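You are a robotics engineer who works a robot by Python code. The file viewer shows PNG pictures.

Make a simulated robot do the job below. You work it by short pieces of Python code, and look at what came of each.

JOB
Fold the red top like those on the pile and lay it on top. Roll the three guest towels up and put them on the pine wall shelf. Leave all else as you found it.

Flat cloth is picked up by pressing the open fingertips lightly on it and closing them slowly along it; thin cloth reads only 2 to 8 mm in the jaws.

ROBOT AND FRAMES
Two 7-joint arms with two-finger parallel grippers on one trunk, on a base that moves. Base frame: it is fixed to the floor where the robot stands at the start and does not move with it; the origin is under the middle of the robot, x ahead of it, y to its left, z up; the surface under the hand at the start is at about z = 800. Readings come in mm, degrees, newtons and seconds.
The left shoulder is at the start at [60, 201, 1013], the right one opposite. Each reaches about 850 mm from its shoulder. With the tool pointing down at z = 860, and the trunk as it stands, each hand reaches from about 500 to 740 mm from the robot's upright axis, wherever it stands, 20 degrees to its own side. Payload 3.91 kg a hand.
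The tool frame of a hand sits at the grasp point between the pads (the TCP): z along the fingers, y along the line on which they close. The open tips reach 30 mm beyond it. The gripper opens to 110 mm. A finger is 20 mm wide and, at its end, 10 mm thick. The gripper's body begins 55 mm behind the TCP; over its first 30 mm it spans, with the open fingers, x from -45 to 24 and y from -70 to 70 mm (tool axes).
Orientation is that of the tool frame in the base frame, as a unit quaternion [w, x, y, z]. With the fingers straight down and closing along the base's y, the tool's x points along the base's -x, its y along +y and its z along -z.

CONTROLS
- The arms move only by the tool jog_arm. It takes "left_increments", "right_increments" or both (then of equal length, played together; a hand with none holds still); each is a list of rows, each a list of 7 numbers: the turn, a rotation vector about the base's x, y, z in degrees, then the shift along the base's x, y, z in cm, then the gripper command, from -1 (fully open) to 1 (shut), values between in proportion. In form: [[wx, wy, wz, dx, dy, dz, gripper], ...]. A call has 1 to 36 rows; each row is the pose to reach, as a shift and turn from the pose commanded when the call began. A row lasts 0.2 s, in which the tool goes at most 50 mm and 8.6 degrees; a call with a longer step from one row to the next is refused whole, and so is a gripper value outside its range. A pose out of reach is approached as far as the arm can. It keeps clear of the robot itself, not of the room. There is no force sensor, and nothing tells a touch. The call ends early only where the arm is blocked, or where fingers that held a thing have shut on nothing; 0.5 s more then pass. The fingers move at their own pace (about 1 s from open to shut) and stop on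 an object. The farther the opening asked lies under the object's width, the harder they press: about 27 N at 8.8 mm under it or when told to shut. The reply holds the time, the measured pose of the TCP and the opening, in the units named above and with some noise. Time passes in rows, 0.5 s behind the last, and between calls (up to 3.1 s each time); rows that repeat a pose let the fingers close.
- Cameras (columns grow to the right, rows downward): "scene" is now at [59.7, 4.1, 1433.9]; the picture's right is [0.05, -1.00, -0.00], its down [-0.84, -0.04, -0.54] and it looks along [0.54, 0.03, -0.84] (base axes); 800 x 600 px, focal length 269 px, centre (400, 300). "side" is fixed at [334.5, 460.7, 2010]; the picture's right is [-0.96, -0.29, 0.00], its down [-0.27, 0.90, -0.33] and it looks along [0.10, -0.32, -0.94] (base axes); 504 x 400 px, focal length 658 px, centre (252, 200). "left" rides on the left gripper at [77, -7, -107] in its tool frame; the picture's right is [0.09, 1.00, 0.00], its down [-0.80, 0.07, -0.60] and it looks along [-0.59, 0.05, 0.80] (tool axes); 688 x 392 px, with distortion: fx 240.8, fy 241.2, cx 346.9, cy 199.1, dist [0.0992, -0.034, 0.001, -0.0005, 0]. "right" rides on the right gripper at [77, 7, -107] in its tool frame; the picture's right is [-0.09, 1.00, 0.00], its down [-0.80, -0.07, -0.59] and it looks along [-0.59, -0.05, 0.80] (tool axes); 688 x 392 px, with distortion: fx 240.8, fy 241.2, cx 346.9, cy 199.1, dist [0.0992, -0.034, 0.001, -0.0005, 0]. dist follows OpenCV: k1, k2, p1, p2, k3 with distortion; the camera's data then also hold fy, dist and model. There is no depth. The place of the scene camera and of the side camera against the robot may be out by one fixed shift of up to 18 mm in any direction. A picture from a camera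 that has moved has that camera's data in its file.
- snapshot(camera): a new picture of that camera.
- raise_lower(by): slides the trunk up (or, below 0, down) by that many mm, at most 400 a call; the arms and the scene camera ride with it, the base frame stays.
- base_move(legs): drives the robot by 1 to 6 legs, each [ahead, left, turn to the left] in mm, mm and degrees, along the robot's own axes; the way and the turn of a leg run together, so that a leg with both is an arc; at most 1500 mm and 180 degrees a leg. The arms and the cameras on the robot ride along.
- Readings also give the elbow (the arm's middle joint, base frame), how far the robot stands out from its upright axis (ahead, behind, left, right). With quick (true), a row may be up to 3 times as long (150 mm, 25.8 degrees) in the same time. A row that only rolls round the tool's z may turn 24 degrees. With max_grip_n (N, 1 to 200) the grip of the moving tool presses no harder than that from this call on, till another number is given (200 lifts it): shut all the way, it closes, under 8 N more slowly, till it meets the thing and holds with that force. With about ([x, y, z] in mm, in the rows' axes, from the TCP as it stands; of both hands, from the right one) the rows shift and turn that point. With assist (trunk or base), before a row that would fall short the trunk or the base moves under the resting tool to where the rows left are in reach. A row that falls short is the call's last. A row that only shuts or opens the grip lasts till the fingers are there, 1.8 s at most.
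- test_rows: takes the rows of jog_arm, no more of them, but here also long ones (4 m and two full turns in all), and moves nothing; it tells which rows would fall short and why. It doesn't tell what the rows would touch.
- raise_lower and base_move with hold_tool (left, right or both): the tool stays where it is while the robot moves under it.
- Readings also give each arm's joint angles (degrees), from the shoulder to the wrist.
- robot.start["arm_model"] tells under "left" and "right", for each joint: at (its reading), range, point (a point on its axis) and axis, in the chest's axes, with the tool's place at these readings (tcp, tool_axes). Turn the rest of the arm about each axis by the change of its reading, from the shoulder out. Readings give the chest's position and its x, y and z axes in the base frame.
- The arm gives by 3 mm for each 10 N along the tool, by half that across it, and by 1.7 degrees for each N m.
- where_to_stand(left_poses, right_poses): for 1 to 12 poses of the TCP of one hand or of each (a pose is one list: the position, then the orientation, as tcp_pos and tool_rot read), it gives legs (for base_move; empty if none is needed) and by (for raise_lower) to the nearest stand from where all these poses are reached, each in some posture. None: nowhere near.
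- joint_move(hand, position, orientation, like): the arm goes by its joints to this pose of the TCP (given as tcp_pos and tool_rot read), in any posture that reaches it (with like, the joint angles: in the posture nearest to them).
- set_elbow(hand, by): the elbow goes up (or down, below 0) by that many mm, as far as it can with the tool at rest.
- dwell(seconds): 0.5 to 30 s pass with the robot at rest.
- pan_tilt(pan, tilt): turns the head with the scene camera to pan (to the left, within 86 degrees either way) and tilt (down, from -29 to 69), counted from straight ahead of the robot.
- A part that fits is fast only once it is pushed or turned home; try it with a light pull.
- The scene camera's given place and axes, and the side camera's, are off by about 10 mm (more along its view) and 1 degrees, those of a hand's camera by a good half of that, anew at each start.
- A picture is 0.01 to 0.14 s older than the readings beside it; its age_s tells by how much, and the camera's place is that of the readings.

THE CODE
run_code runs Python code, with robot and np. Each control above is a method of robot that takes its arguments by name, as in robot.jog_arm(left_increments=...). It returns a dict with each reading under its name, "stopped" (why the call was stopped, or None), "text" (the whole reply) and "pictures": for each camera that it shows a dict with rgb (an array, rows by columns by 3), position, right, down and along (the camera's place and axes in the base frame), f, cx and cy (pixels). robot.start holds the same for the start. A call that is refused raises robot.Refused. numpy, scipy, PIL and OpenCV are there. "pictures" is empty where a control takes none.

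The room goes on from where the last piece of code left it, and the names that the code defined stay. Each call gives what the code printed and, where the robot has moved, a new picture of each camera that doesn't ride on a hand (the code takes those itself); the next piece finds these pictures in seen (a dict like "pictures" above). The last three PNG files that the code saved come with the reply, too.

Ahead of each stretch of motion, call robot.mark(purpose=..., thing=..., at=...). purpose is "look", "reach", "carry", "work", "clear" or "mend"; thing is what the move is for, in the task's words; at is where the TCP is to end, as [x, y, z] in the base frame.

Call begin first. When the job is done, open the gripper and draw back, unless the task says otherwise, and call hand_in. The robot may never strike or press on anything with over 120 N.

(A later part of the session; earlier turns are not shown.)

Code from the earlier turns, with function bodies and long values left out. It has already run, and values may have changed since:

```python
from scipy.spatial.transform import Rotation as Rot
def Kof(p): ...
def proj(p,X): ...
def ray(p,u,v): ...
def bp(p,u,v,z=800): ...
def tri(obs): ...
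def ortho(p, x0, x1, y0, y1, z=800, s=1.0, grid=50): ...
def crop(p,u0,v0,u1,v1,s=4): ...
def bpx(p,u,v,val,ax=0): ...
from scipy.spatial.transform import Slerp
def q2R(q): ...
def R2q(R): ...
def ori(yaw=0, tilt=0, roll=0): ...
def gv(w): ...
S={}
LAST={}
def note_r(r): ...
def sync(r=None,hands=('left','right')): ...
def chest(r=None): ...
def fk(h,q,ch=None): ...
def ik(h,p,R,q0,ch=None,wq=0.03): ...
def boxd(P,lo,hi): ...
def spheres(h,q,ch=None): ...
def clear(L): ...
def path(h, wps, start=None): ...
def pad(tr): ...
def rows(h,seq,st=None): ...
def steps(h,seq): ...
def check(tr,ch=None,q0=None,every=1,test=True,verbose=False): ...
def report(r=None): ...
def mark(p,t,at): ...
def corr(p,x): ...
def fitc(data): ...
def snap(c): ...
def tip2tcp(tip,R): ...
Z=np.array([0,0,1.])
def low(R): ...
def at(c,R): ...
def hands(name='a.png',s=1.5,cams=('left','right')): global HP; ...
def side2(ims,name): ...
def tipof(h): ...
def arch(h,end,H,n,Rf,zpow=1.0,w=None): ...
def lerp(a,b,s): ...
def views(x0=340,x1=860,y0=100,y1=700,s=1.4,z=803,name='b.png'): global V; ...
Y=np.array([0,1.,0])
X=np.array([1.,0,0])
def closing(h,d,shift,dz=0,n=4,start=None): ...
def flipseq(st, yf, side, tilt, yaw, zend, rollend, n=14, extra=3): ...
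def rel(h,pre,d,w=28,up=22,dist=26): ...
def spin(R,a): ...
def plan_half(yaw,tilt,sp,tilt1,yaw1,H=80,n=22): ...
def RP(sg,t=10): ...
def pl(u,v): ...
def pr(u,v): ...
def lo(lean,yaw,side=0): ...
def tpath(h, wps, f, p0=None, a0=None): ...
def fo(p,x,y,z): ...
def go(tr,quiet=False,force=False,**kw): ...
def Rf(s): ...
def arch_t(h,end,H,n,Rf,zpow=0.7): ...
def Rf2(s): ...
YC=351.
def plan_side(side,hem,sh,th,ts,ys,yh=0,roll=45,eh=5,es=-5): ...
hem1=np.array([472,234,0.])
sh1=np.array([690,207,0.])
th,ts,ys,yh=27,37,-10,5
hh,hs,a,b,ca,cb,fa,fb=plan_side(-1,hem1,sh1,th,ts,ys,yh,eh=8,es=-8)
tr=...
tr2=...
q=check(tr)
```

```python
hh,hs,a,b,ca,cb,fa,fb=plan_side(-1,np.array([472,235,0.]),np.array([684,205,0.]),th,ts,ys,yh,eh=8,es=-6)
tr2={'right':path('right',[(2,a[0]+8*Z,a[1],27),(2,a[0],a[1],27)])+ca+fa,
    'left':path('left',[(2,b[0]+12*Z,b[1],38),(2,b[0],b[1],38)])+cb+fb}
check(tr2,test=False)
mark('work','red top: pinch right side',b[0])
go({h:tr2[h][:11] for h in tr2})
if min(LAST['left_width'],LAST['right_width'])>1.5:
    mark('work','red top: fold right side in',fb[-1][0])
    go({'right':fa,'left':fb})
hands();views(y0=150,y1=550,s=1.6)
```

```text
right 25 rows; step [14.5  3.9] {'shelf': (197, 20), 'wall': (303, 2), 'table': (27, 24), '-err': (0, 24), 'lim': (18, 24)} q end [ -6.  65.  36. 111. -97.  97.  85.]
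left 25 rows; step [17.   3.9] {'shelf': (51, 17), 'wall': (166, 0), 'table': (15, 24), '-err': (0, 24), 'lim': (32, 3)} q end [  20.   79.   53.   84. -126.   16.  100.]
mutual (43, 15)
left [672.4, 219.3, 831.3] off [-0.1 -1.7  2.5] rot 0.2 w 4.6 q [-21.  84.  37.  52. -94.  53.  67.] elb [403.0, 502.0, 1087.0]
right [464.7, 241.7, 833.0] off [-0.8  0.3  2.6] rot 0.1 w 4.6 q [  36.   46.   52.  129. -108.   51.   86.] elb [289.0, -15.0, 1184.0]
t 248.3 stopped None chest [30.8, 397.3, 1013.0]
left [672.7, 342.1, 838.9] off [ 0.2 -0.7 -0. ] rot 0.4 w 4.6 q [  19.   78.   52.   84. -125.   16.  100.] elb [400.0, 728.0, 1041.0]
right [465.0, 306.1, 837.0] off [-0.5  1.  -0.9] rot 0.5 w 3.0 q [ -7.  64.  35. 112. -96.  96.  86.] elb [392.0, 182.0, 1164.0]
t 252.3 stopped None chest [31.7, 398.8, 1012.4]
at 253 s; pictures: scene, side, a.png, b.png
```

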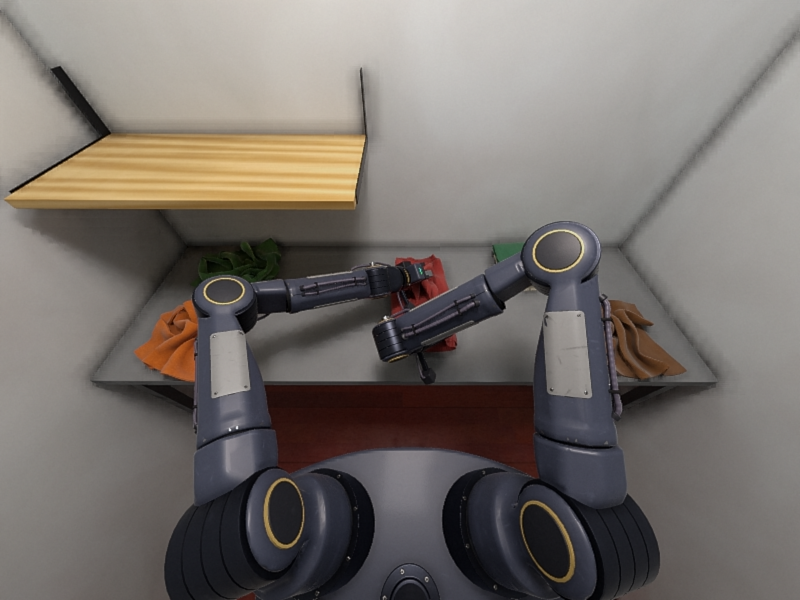

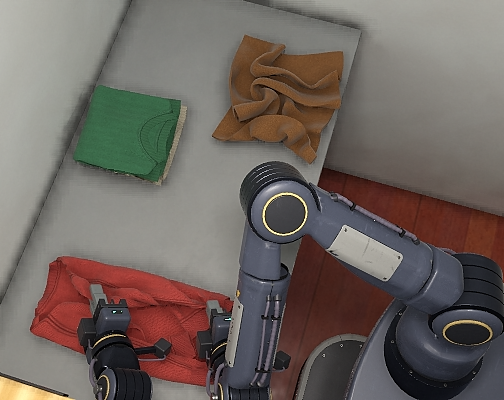

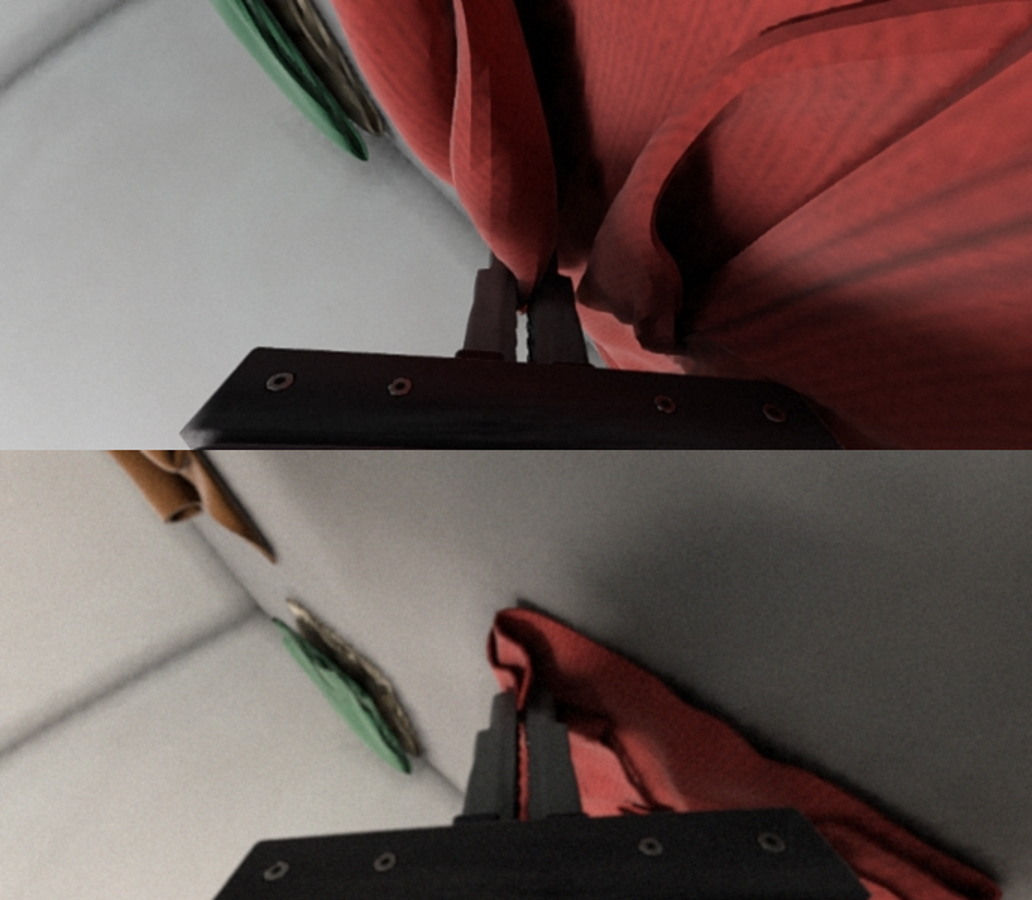

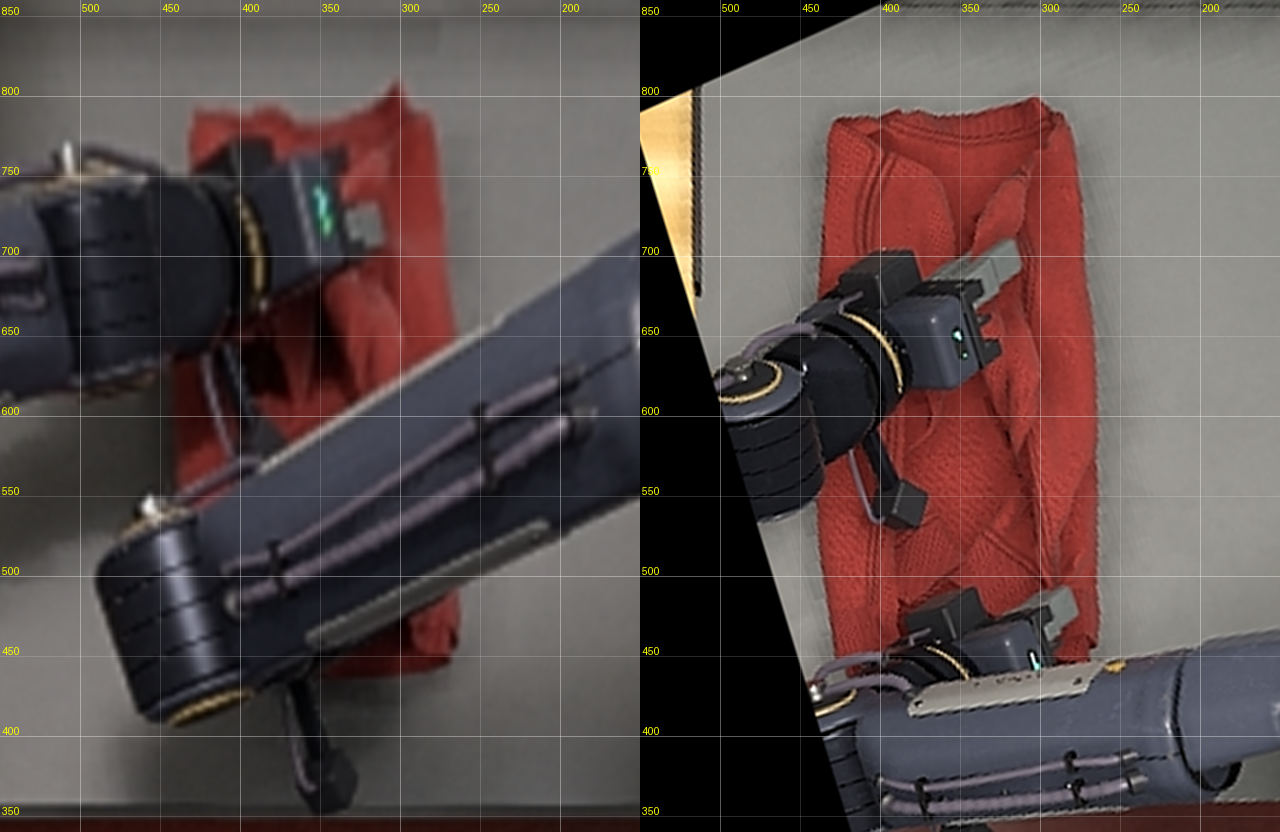

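```python
rl=rel('left',-3*Y,Y,up=32,dist=12);rr=rel('right',5*Y,Y,up=26,dist=20)
RgL=ori(-66,45,-4);RgR=ori(62,45,4)
aL=(at([770,413,800.5],RgL),RgL,44.);aR=(at([768,294,800.5],RgR),RgR,44.)
tr={'left':rl+path('left',[(6,[705,400,892],ori(-35,42,-18),44),(8,aL[0]+38*Z,aL[1],44)],start=rl[-1]),
    'right':rr+path('right',[(6,[530,255,897],ori(15,32,-15),44),(7,[665,255,892],ori(45,42,0),44),(6,aR[0]+38*Z,aR[1],44)],start=rr[-1])}
check(tr)
mark('reach','red top: shoulders',tr['left'][-1][0])
go(tr);hands();views(y0=200,y1=500,s=1.9,z=810)
```

```text
left 27 rows; step [19.3  5.9] {'shelf': (41, 13), 'wall': (24, 21), 'table': (15, 3), '-err': (0, 26), 'lim': (28, 21)} q end [ 11.  89.  80.  30. -62.  66. -53.]
right 27 rows; step [21.4  5.6] {'shelf': (181, 7), 'wall': (31, 26), 'table': (27, 0), '-err': (0, 26), 'lim': (16, 7)} q end [ 23.  84.  78.  38. -59.  65. -53.]
mutual (45, 0)
every row is in reach
left [765.9, 426.9, 865.0] off [ 0.5 -1.1 -0.3] rot 0.3 w 44.5 q [  -7.   77.  -15.   31. -139.  -61.  102.] elb [414.0, 590.0, 1100.0]
right [762.2, 280.2, 864.4] off [-0.2  0.8 -0.9] rot 0.3 w 44.1 q [ 23.  83.  73.  40. -55.  63. -53.] elb [400.0, 62.0, 1009.0]
t 263.1 stopped None chest [32.5, 398.2, 1013.2]
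at 263 s; pictures: scene, side, a.png, b.png
```

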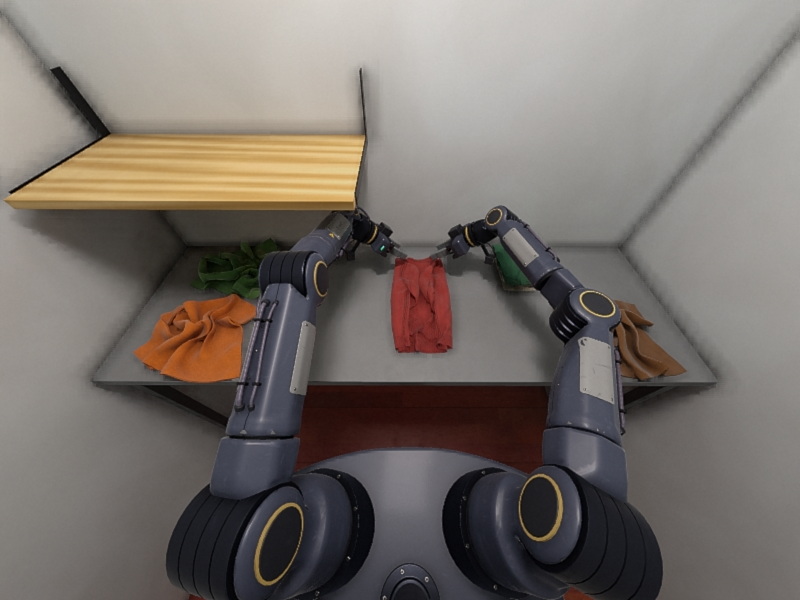

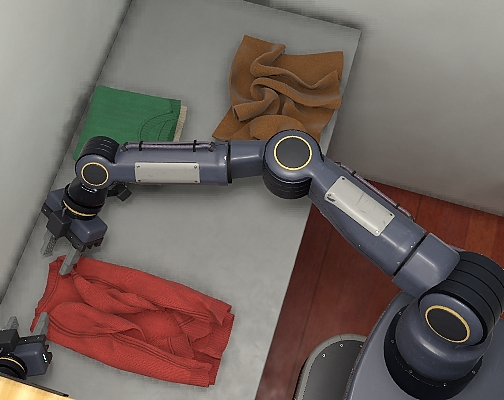

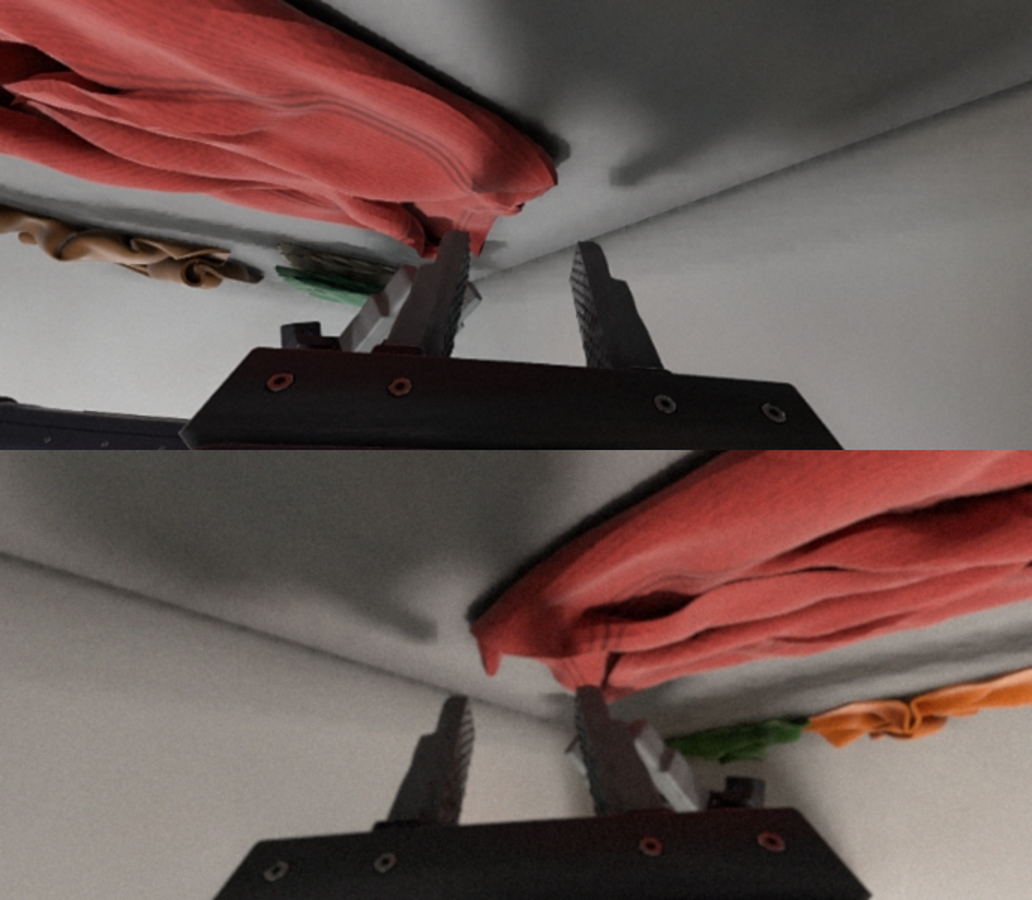

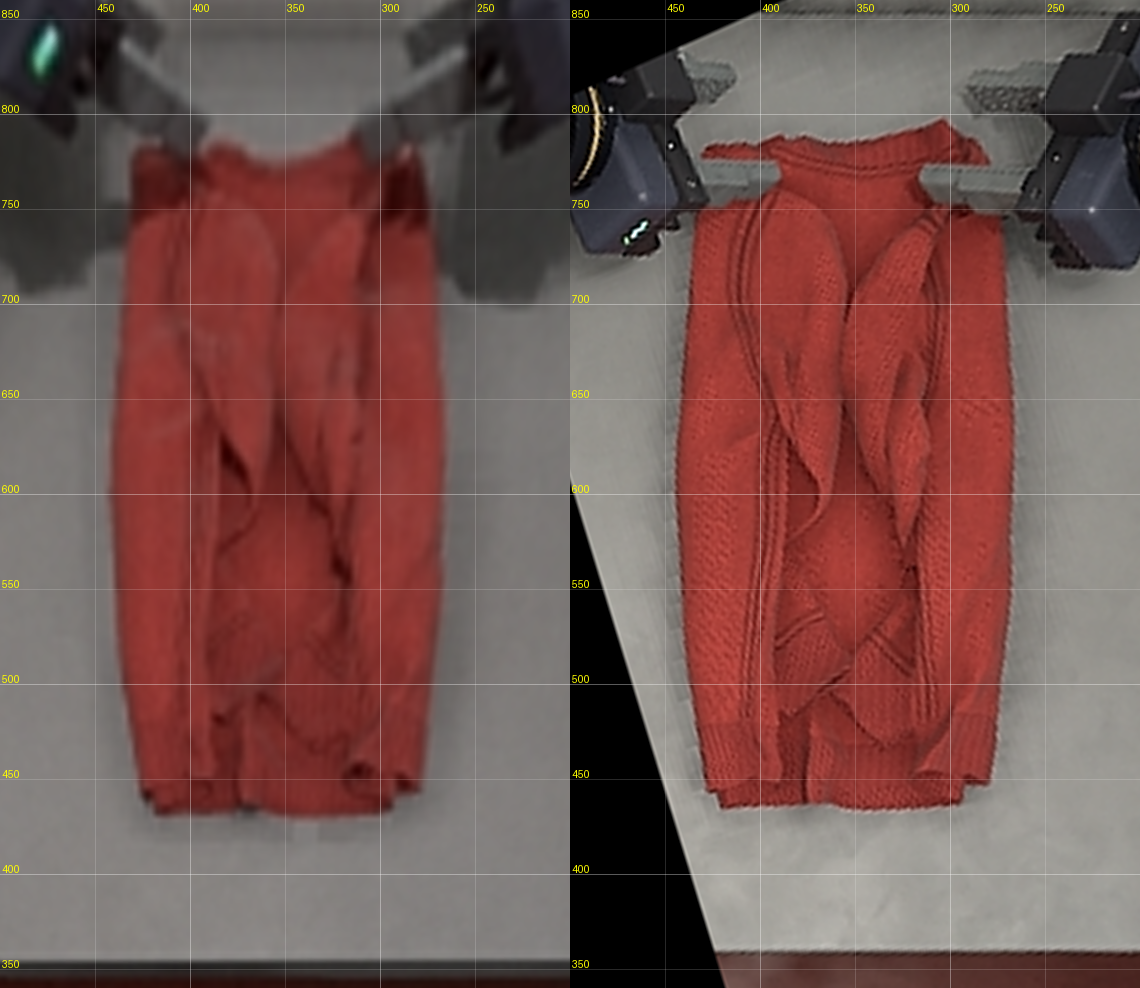

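```python
def plan_half(C,yaws,sp=75,tilt=45,tilt1=42,H=78,n=22,xe=464,bump=13):
    out={}
    for h,sg in (('left',1),('right',-1)):
        yaw=yaws[h];R=ori(-sg*yaw,tilt,-4*sg);d=ori(-sg*yaw).apply([0,sg,0])
        a=(at([*C[h],800.5],R),R,44.);cl=closing(h,-d,13,0,start=a,n=5)
        p0=cl[-1][0]+R.apply([0,0,30]);end=np.array([xe,p0[1]+sg*3,830.]);seq=[]
        for i in range(1,n+1):
            t=i/n; s=0.5*t+0.5*(1-np.cos(np.pi*t))/2
            an=np.pi*s; u=0.65*(1-np.cos(an))/2+0.35*s
            Rr=spin(ori(-sg*yaw,tilt+(tilt1-tilt)*s+bump*np.sin(an),-4*sg*(1-s)),sg*sp*s)
            seq.append((tip2tcp(p0+(end-p0)*u+Z*H*np.sin(an),Rr),Rr,0.))
        out[h]=(a,cl,seq)
    return out
HF=plan_half({'left':(770,415),'right':(769,292)},{'left':66,'right':62})
tr2={h:path(h,[(2,HF[h][0][0]+12*Z,HF[h][0][1],44),(2,HF[h][0][0],None,44)])+HF[h][1]+HF[h][2] for h in HF}
check(tr2,verbose=True,every=4);
```

```text
0 left [  -6.   78.  -14.   31. -139.  -60.  100.] 0.0
0 right [ 23.  84.  73.  38. -55.  63. -55.] 0.0
4 left [  -6.   80.  -14.   32. -138.  -58.   98.] 0.0
4 right [ 24.  86.  73.  39. -55.  61. -56.] 0.0
8 left [  -6.   78.  -13.   36. -138.  -56.   97.] 0.0
8 right [ 25.  86.  72.  43. -55.  60. -54.] 0.0
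12 left [  -6.   76.  -12.   40. -137.  -55.   93.] 0.0
12 right [ 27.  85.  73.  46. -56.  58. -55.] 0.0
16 left [  -4.   66.   -5.   57. -135.  -47.   73.] 0.0
16 right [ 35.  82.  77.  61. -57.  54. -61.] 0.0
20 left [   2.   52.    7.   81. -132.  -36.   46.] 0.0
20 right [ 47.  78.  81.  84. -61.  47. -66.] 0.0
24 left [  13.   42.   21.  104. -130.  -23.   21.] 0.0
24 right [ 59.  74.  84. 106. -69.  42. -71.] 0.0
28 left [  18.   39.   29.  118. -136.  -10.    8.] 0.0
28 right [ 64.  69.  82. 120. -78.  40. -74.] 0.0
32 left [  14.   40.   26.  122. -141.   -3.    3.] 0.0
32 right [ 64.  68.  77. 125. -86.  41. -77.] 0.0
33 left [  13.   40.   25.  122. -142.   -3.    3.] 0.0
33 right [ 63.  67.  76. 125. -87.  42. -78.] 0.0
left 34 rows; step [23.9  4.6] {'shelf': (13, 16), 'wall': (24, 0), 'table': (26, 8), '-err': (0, 33), 'lim': (22, 33)} q end [  13.   40.   25.  122. -142.   -3.    3.]
right 34 rows; step [23.9  4.6] {'shelf': (258, 24), 'wall': (30, 0), 'table': (26, 8), '-err': (0, 33), 'lim': (27, 33)} q end [ 63.  67.  76. 125. -87.  42. -78.]
mutual (104, 33)
every row is in reach
at 263 s; pictures: scene, side
```

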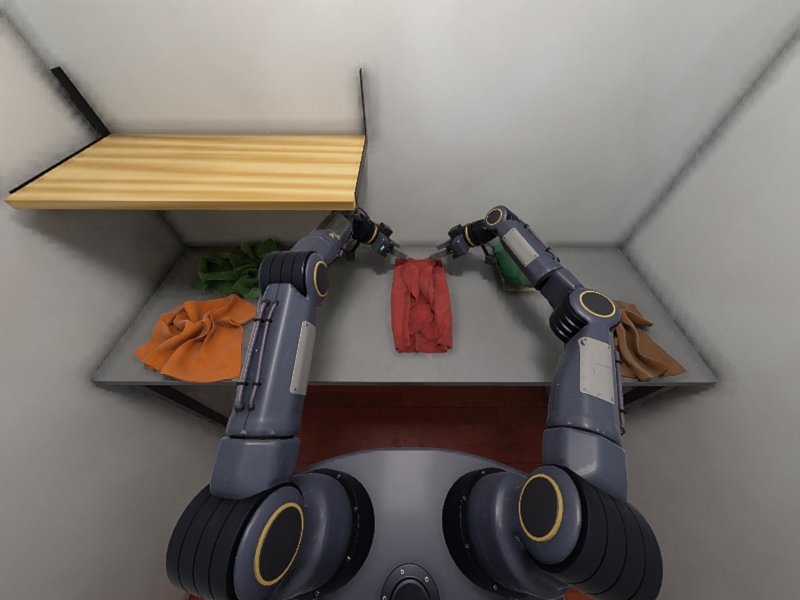

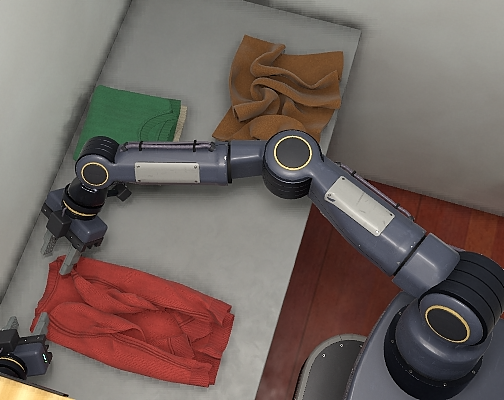

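```python
def plan_half(C,yaws,sp=75,tilt=45,tilt1=42,H=70,n=22,xe=464,bump={'left':26,'right':13}):
    out={}
    for h,sg in (('left',1),('right',-1)):
        yaw=yaws[h];R=ori(-sg*yaw,tilt,-4*sg);d=ori(-sg*yaw).apply([0,sg,0])
        a=(at([*C[h],800.5],R),R,44.);cl=closing(h,-d,13,0,start=a,n=5)
        p0=cl[-1][0]+R.apply([0,0,30]);end=np.array([xe,p0[1]+sg*3,830.]);seq=[]
        for i in range(1,n+1):
            t=i/n; s=0.5*t+0.5*(1-np.cos(np.pi*t))/2
            an=np.pi*s; u=0.65*(1-np.cos(an))/2+0.35*s
            Rr=spin(ori(-sg*yaw,tilt+(tilt1-tilt)*s+bump[h]*np.sin(np.pi*s**0.75),-4*sg*(1-s)),sg*sp*s)
            seq.append((tip2tcp(p0+(end-p0)*u+Z*H*np.sin(an),Rr),Rr,0.))
        out[h]=(a,cl,seq)
    return out
HF=plan_half({'left':(770,415),'right':(769,292)},{'left':66,'right':62})
tr2={h:path(h,[(2,HF[h][0][0]+12*Z,HF[h][0][1],44),(2,HF[h][0][0],None,44)])+HF[h][1]+HF[h][2] for h in HF}
check(tr2);
```

```text
left 34 rows; step [23.8  5.4] {'shelf': (30, 0), 'wall': (24, 0), 'table': (10, 15), '-err': (0, 33), 'lim': (25, 0)} q end [  10.   40.   22.  122. -122.   -4.  -17.]
right 34 rows; step [23.8  4.7] {'shelf': (257, 25), 'wall': (30, 0), 'table': (25, 12), '-err': (0, 33), 'lim': (27, 33)} q end [ 63.  66.  75. 125. -86.  40. -78.]
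mutual (104, 33)
every row is in reach
at 263 s; pictures: scene, side
```

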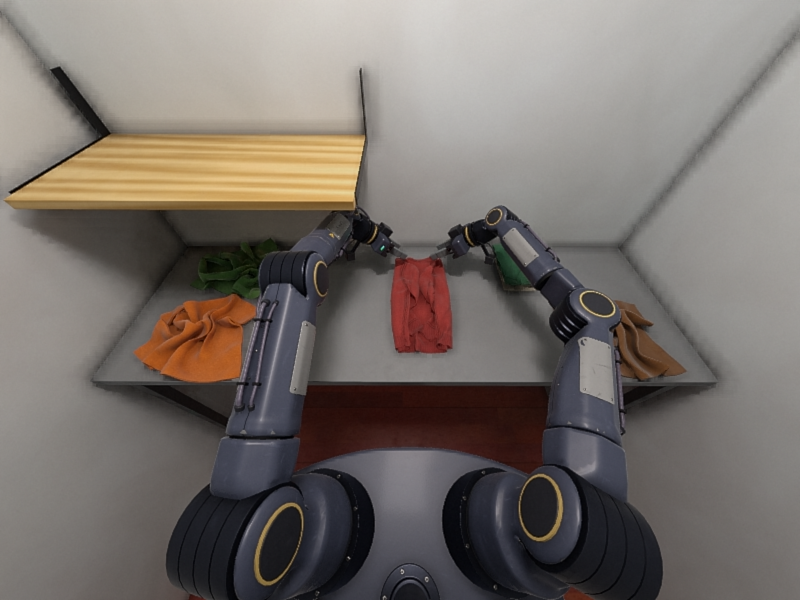

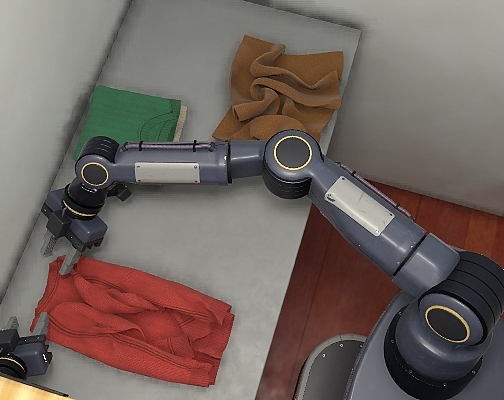

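```python
HF=plan_half({'left':(770,415),'right':(769,292)},{'left':66,'right':62},tilt1=52,bump={'left':19,'right':8})
tr2={h:path(h,[(2,HF[h][0][0]+12*Z,HF[h][0][1],44),(2,HF[h][0][0],None,44)])+HF[h][1]+HF[h][2] for h in HF}
check(tr2,test=False)
mark('work','red top: pinch shoulders',HF['left'][1][-1][0])
go({h:tr2[h][:12] for h in tr2})
if min(LAST['left_width'],LAST['right_width'])>1.5:
    mark('work','red top: fold in half',HF['left'][2][-1][0])
    go({h:HF[h][2] for h in HF})
hands();views(x1=700,y0=190,y1=520,s=2.2,z=815)
```

```text
left 34 rows; step [23.9  4.7] {'shelf': (30, 0), 'wall': (24, 0), 'table': (18, 14), '-err': (0, 33), 'lim': (25, 0)} q end [  37.   54.   48.  125. -122.    7.  -33.]
right 34 rows; step [23.9  4.6] {'shelf': (263, 25), 'wall': (30, 0), 'table': (26, 11), '-err': (0, 33), 'lim': (26, 33)} q end [ 70.  73.  76. 126. -87.  33. -86.]
mutual (118, 11)
left [754.8, 423.8, 830.6] off [ 1.3 -0.9  3.3] rot 0.4 w 4.9 q [  -6.   77.  -11.   37. -140.  -56.   97.] elb [416.0, 596.0, 1095.0]
right [751.9, 284.2, 830.4] off [0.  0.7 3.1] rot 0.4 w 5.7 q [ 26.  85.  73.  44. -56.  59. -53.] elb [394.0, 52.0, 988.0]
t 265.7 stopped None chest [31.7, 398.2, 1012.5]
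left [454.2, 428.1, 848.9] off [-0.2 -1.2  0.4] rot 0.3 w 4.2 q [  37.   53.   48.  125. -125.    7.  -30.] elb [304.0, 823.0, 1147.0]
right [452.1, 279.8, 849.1] off [-0.8  0.8  0.6] rot 0.4 w 5.3 q [ 70.  73.  76. 127. -88.  34. -86.] elb [202.0, -121.0, 1003.0]
t 270.7 stopped None chest [30.9, 398.3, 1012.7]
at 271 s; pictures: scene, side, a.png, b.png
```

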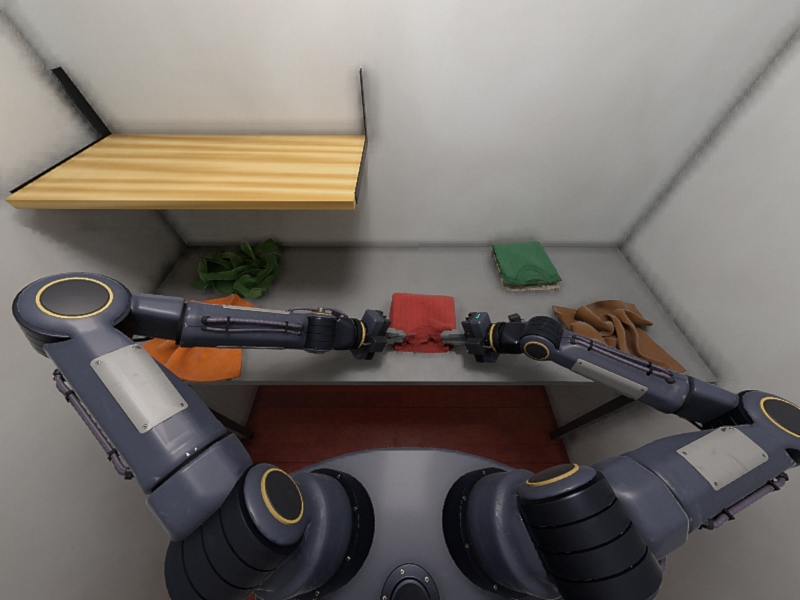

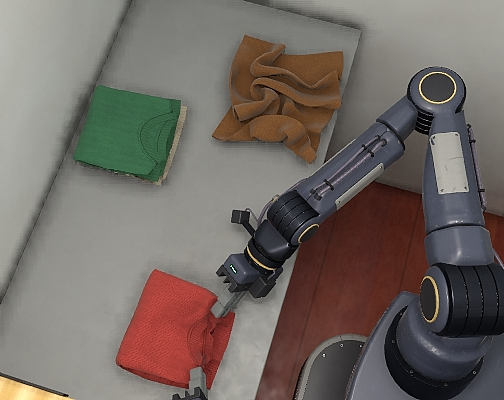

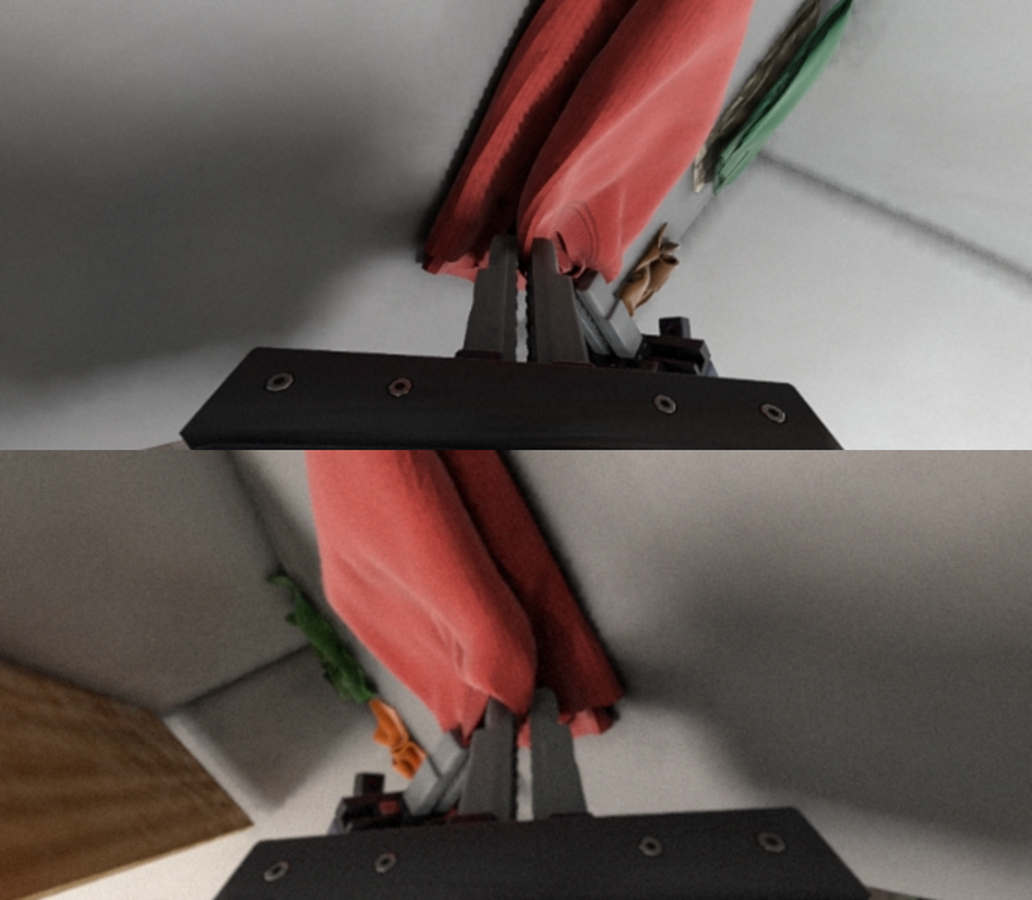

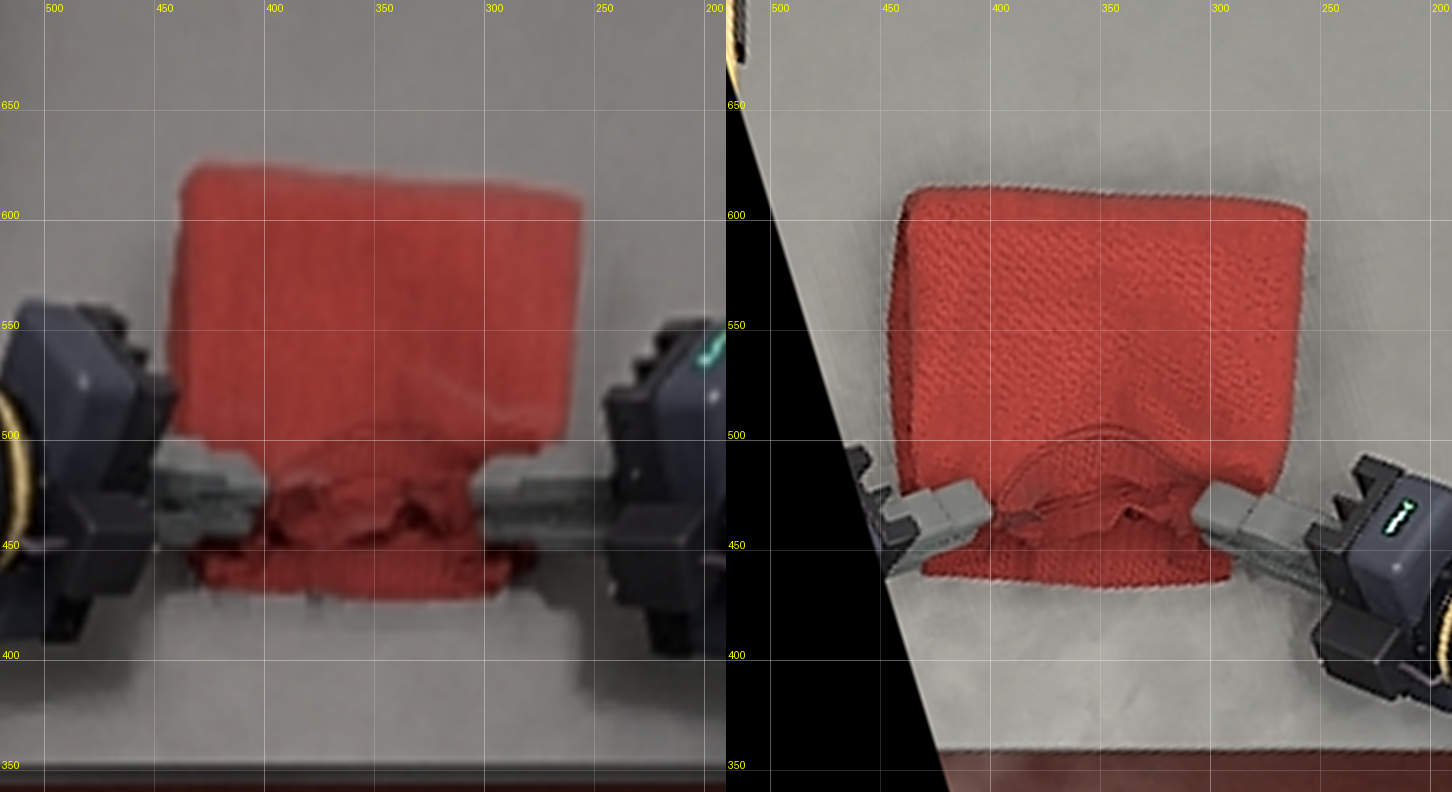

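```python
YC=353.;tr={}
for h,sg,pre in (('left',1,[-8,8,-5]),('right',-1,[-4,1,-5])):
    p,R,_=S[h];p1=p+np.array(pre,float)
    s=path(h,[(2,p1,None,None)])+[(p1,R,28.),(p1,R,28.)]
    s+=path(h,[(2,p1-10*X+sg*6*Y+3*Z,R,28),(3,p1-18*X+sg*22*Y+32*Z,Slerp([0,1],Rot.concatenate([R,RP(sg)]))(0.1),28),(17,[478,YC+sg*88,885],RP(sg),50)],start=s[-1])
    tr[h]=s
check(tr,verbose=True,every=6);
```

```text
0 left [  38.   54.   47.  125. -125.    6.  -31.] 0.0
0 right [ 70.  73.  75. 126. -88.  33. -86.] 0.0
6 left [  44.   52.   51.  130. -125.    9.  -28.] 0.0
6 right [ 74.  71.  77. 130. -88.  33. -80.] 0.0
12 left [  46.   51.   64.  134. -116.   29.    9.] 0.0
12 right [ 72.  67.  85. 135. -99.  45. -23.] 0.1
18 left [ 36.  50.  66. 129. -98.  44.  44.] 0.0
18 right [ 61.  61.  85. 130. -94.  57.  25.] 0.0
24 left [ 28.  54.  65. 113. -76.  55.  69.] 0.0
24 right [ 50.  60.  80. 116. -79.  66.  57.] 0.0
25 left [ 27.  55.  64. 110. -73.  56.  72.] 0.0
25 right [ 49.  61.  80. 113. -76.  67.  61.] 0.0
left 26 rows; step [15.1  7.6] {'shelf': (82, 25), 'wall': (244, 12), 'table': (30, 0), '-err': (0, 25), 'lim': (18, 12)} q end [ 27.  55.  64. 110. -73.  56.  72.]
right 26 rows; step [15.1  7.4] {'shelf': (244, 25), 'wall': (197, 6), 'table': (30, 0), '-err': (0, 25), 'lim': (17, 12)} q end [ 49.  61.  80. 113. -76.  67.  61.]
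mutual (82, 25)
every row is in reach
at 274 s; pictures: scene, side
```

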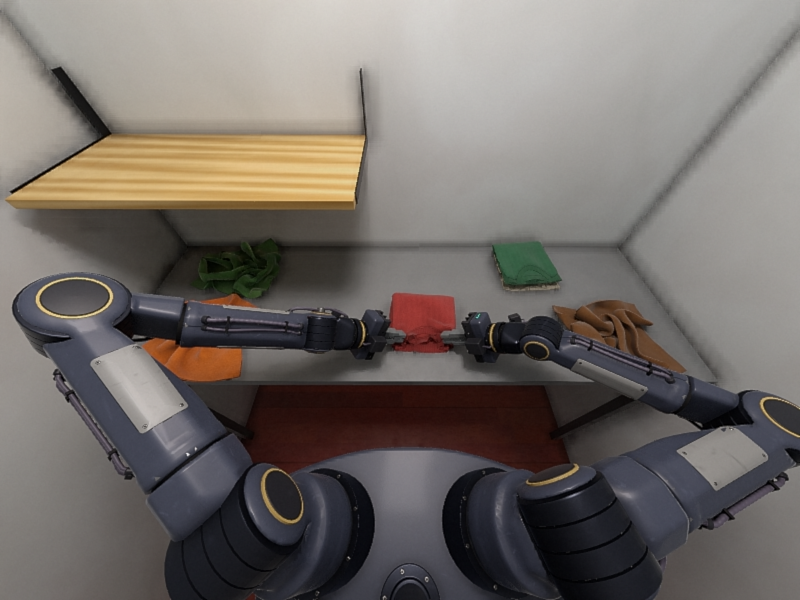

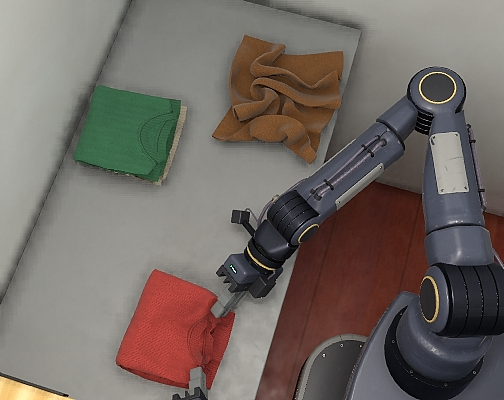

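```python
mark('clear','red top: shoulders',tr['left'][-1][0])
go(tr);hands(s=2);views(x1=700,y0=190,y1=520,s=2.2,z=815)
```

```text
left [478.2, 439.6, 885.2] off [ 0.2 -1.4  0.2] rot 0.4 w 50.2 q [ 29.  59.  69. 110. -76.  61.  74.] elb [340.0, 793.0, 1128.0]
right [477.9, 266.3, 884.6] off [-0.1  1.3 -0.4] rot 0.2 w 50.2 q [ 48.  58.  78. 114. -74.  65.  61.] elb [283.0, -64.0, 1105.0]
t 279.6 stopped None chest [31.5, 398.3, 1011.6]
at 280 s; pictures: scene, side, a.png, b.png
```

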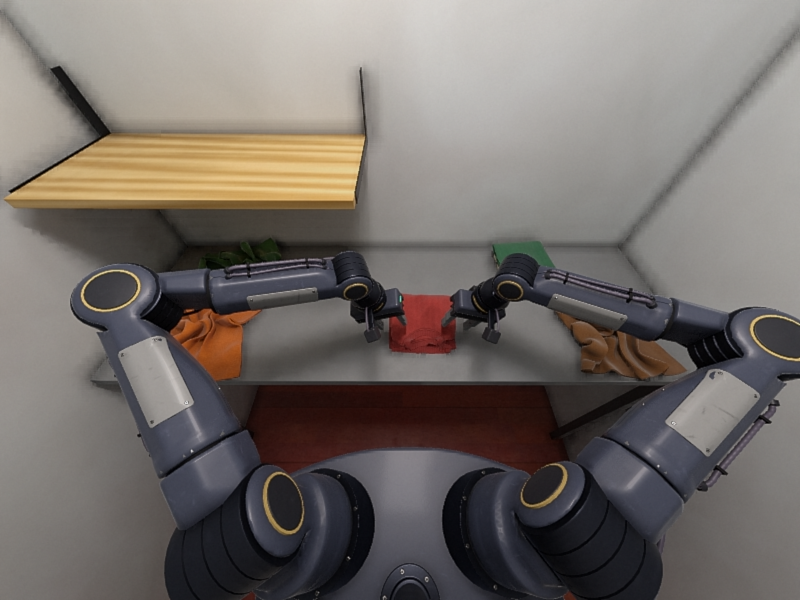

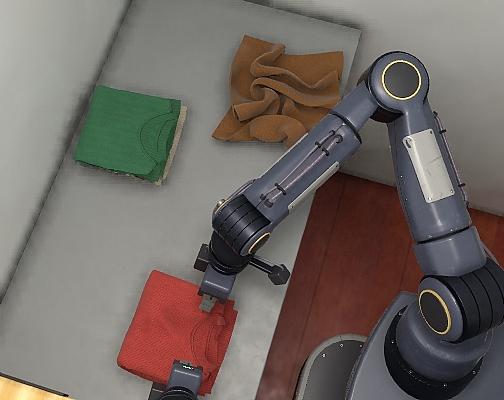

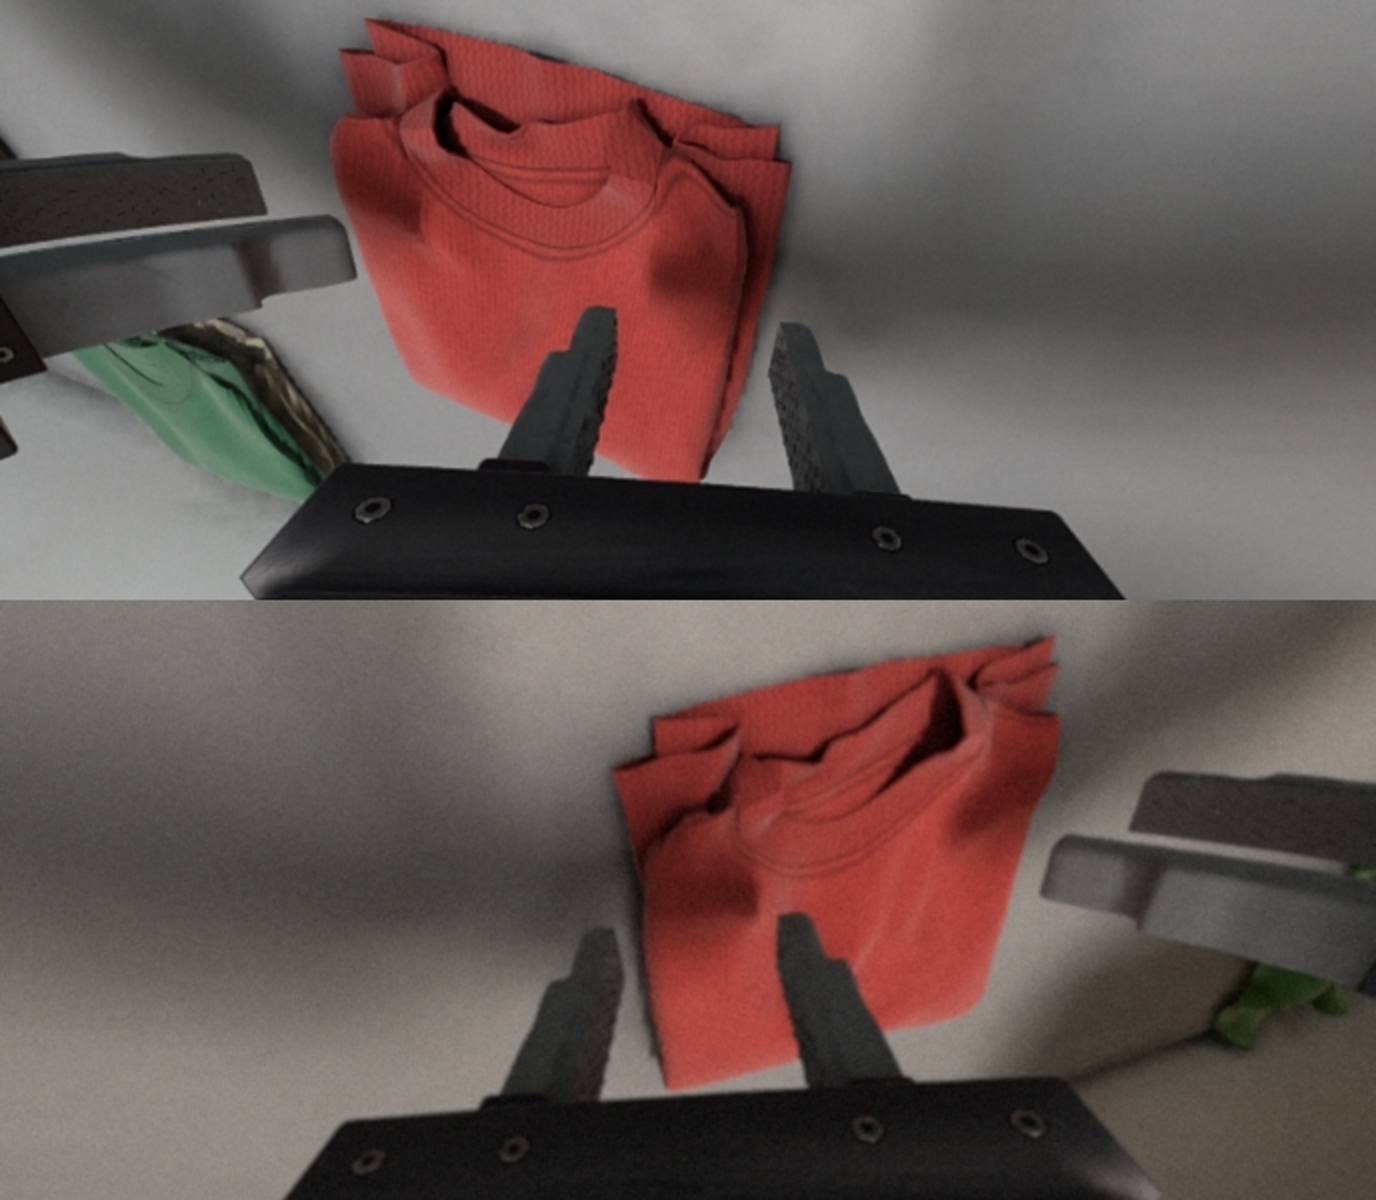

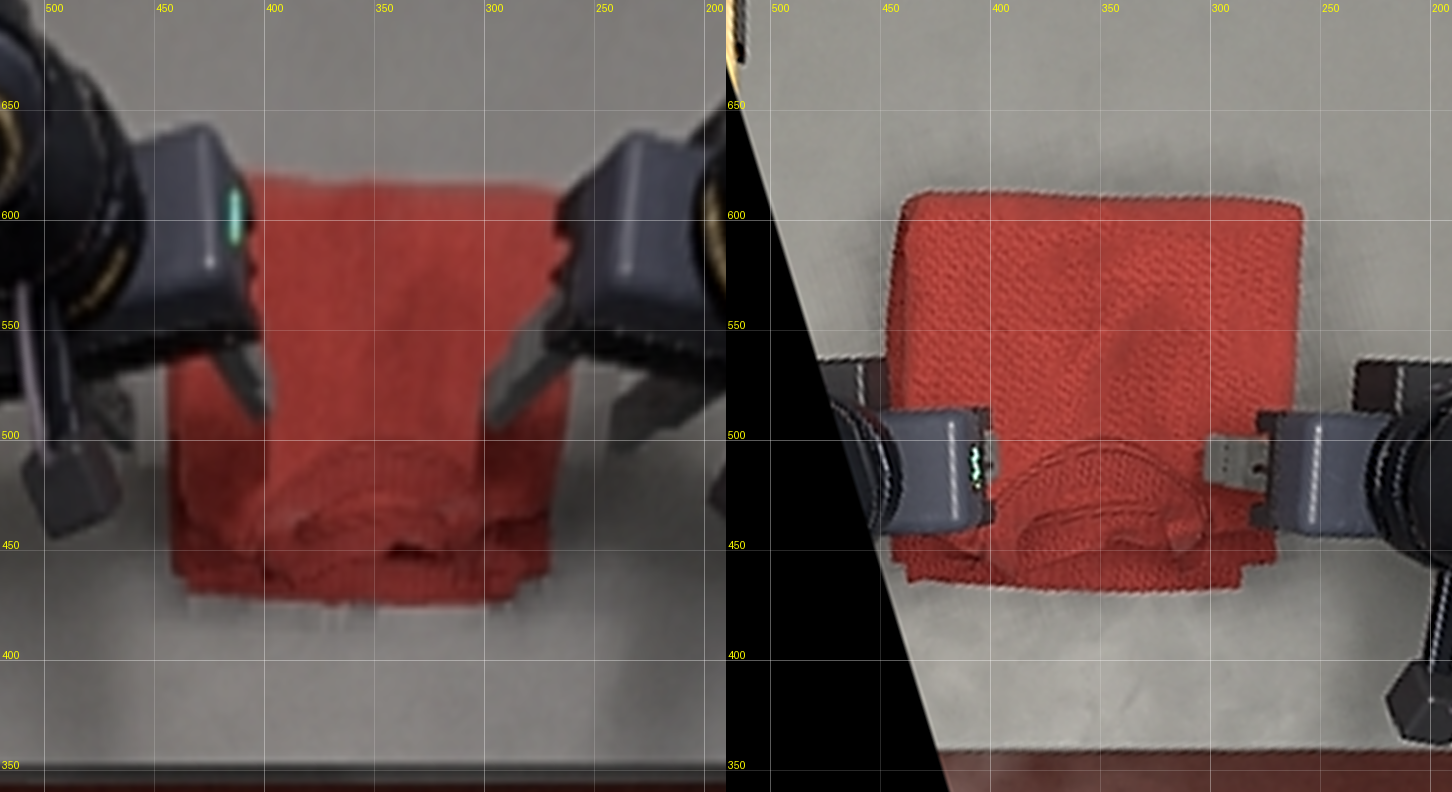

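```python
def sidepose(sg,R,x,yin,w,zlow):
    # inner finger's face at y=yin, outer finger's lowest corner at zlow
    oi=R.apply([0,-sg*w/2,30]);oo=R.apply([8,sg*(w/2+9),30])
    return np.array([x-oi[0],yin-oi[1],zlow-oo[2]])
tr={};t2={}
for h,sg,e in (('left',1,444),('right',-1,267)):
    R=RP(sg);yin=e-sg*35
    p0=sidepose(sg,R,488,yin,46,799.8)
    s=path(h,[(3,p0+18*Z,R,46),(2,p0,R,46)])
    for w,dz in ((40,0),(34,0),(28,0),(22,.5),(16,1.5)):
        s.append((sidepose(sg,R,488,yin+sg*(46-w)*0.15,w,799.8+dz),R,float(w)))
    pe=sidepose(sg,R,488,yin+sg*6,13,802)
    s+=[(pe,R,0.)]*3
    s+=path(h,[(4,pe+45*Z+sg*2*Y,R,0)],start=s[-1])
    tr[h]=s
check(tr)
mark('reach','red top: folded packet',tr['left'][-1][0])
go({h:tr[h][:13] for h in tr});go({h:tr[h][13:] for h in tr});hands(s=2)
```

```text
left 17 rows; step [11.3  0. ] {'shelf': (79, 16), 'wall': (302, 0), 'table': (67, 8), '-err': (0, 16), 'lim': (42, 6)} q end [ 27.  60.  68. 109. -77.  61.  74.]
right 17 rows; step [11.3  0. ] {'shelf': (235, 16), 'wall': (262, 0), 'table': (67, 8), '-err': (0, 16), 'lim': (38, 4)} q end [ 46.  60.  76. 112. -76.  64.  63.]
mutual (56, 12)
every row is in reach
left [482.1, 428.4, 837.8] off [-0.7 -1.9  1.6] rot 0.4 w 6.1 q [ 28.  65.  63. 110. -84.  57.  77.] elb [358.0, 784.0, 1098.0]
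right [481.4, 281.4, 837.3] off [-1.4  0.7  1.1] rot 0.1 w 8.7 q [ 46.  64.  71. 114. -83.  61.  65.] elb [304.0, -56.0, 1077.0]
t 287.5 stopped None chest [31.0, 398.2, 1012.7]
left [482.2, 431.2, 880.7] off [-0.6 -1.1 -0.5] rot 0.3 w 6.1 q [ 28.  60.  68. 109. -77.  61.  75.] elb [347.0, 786.0, 1124.0]
right [482.4, 279.0, 880.8] off [-0.4  0.3 -0.4] rot 0.3 w 8.0 q [ 46.  60.  77. 113. -76.  65.  63.] elb [296.0, -56.0, 1100.0]
t 289.4 stopped None chest [31.4, 398.3, 1012.3]
at 289 s; pictures: scene, side, a.png
```

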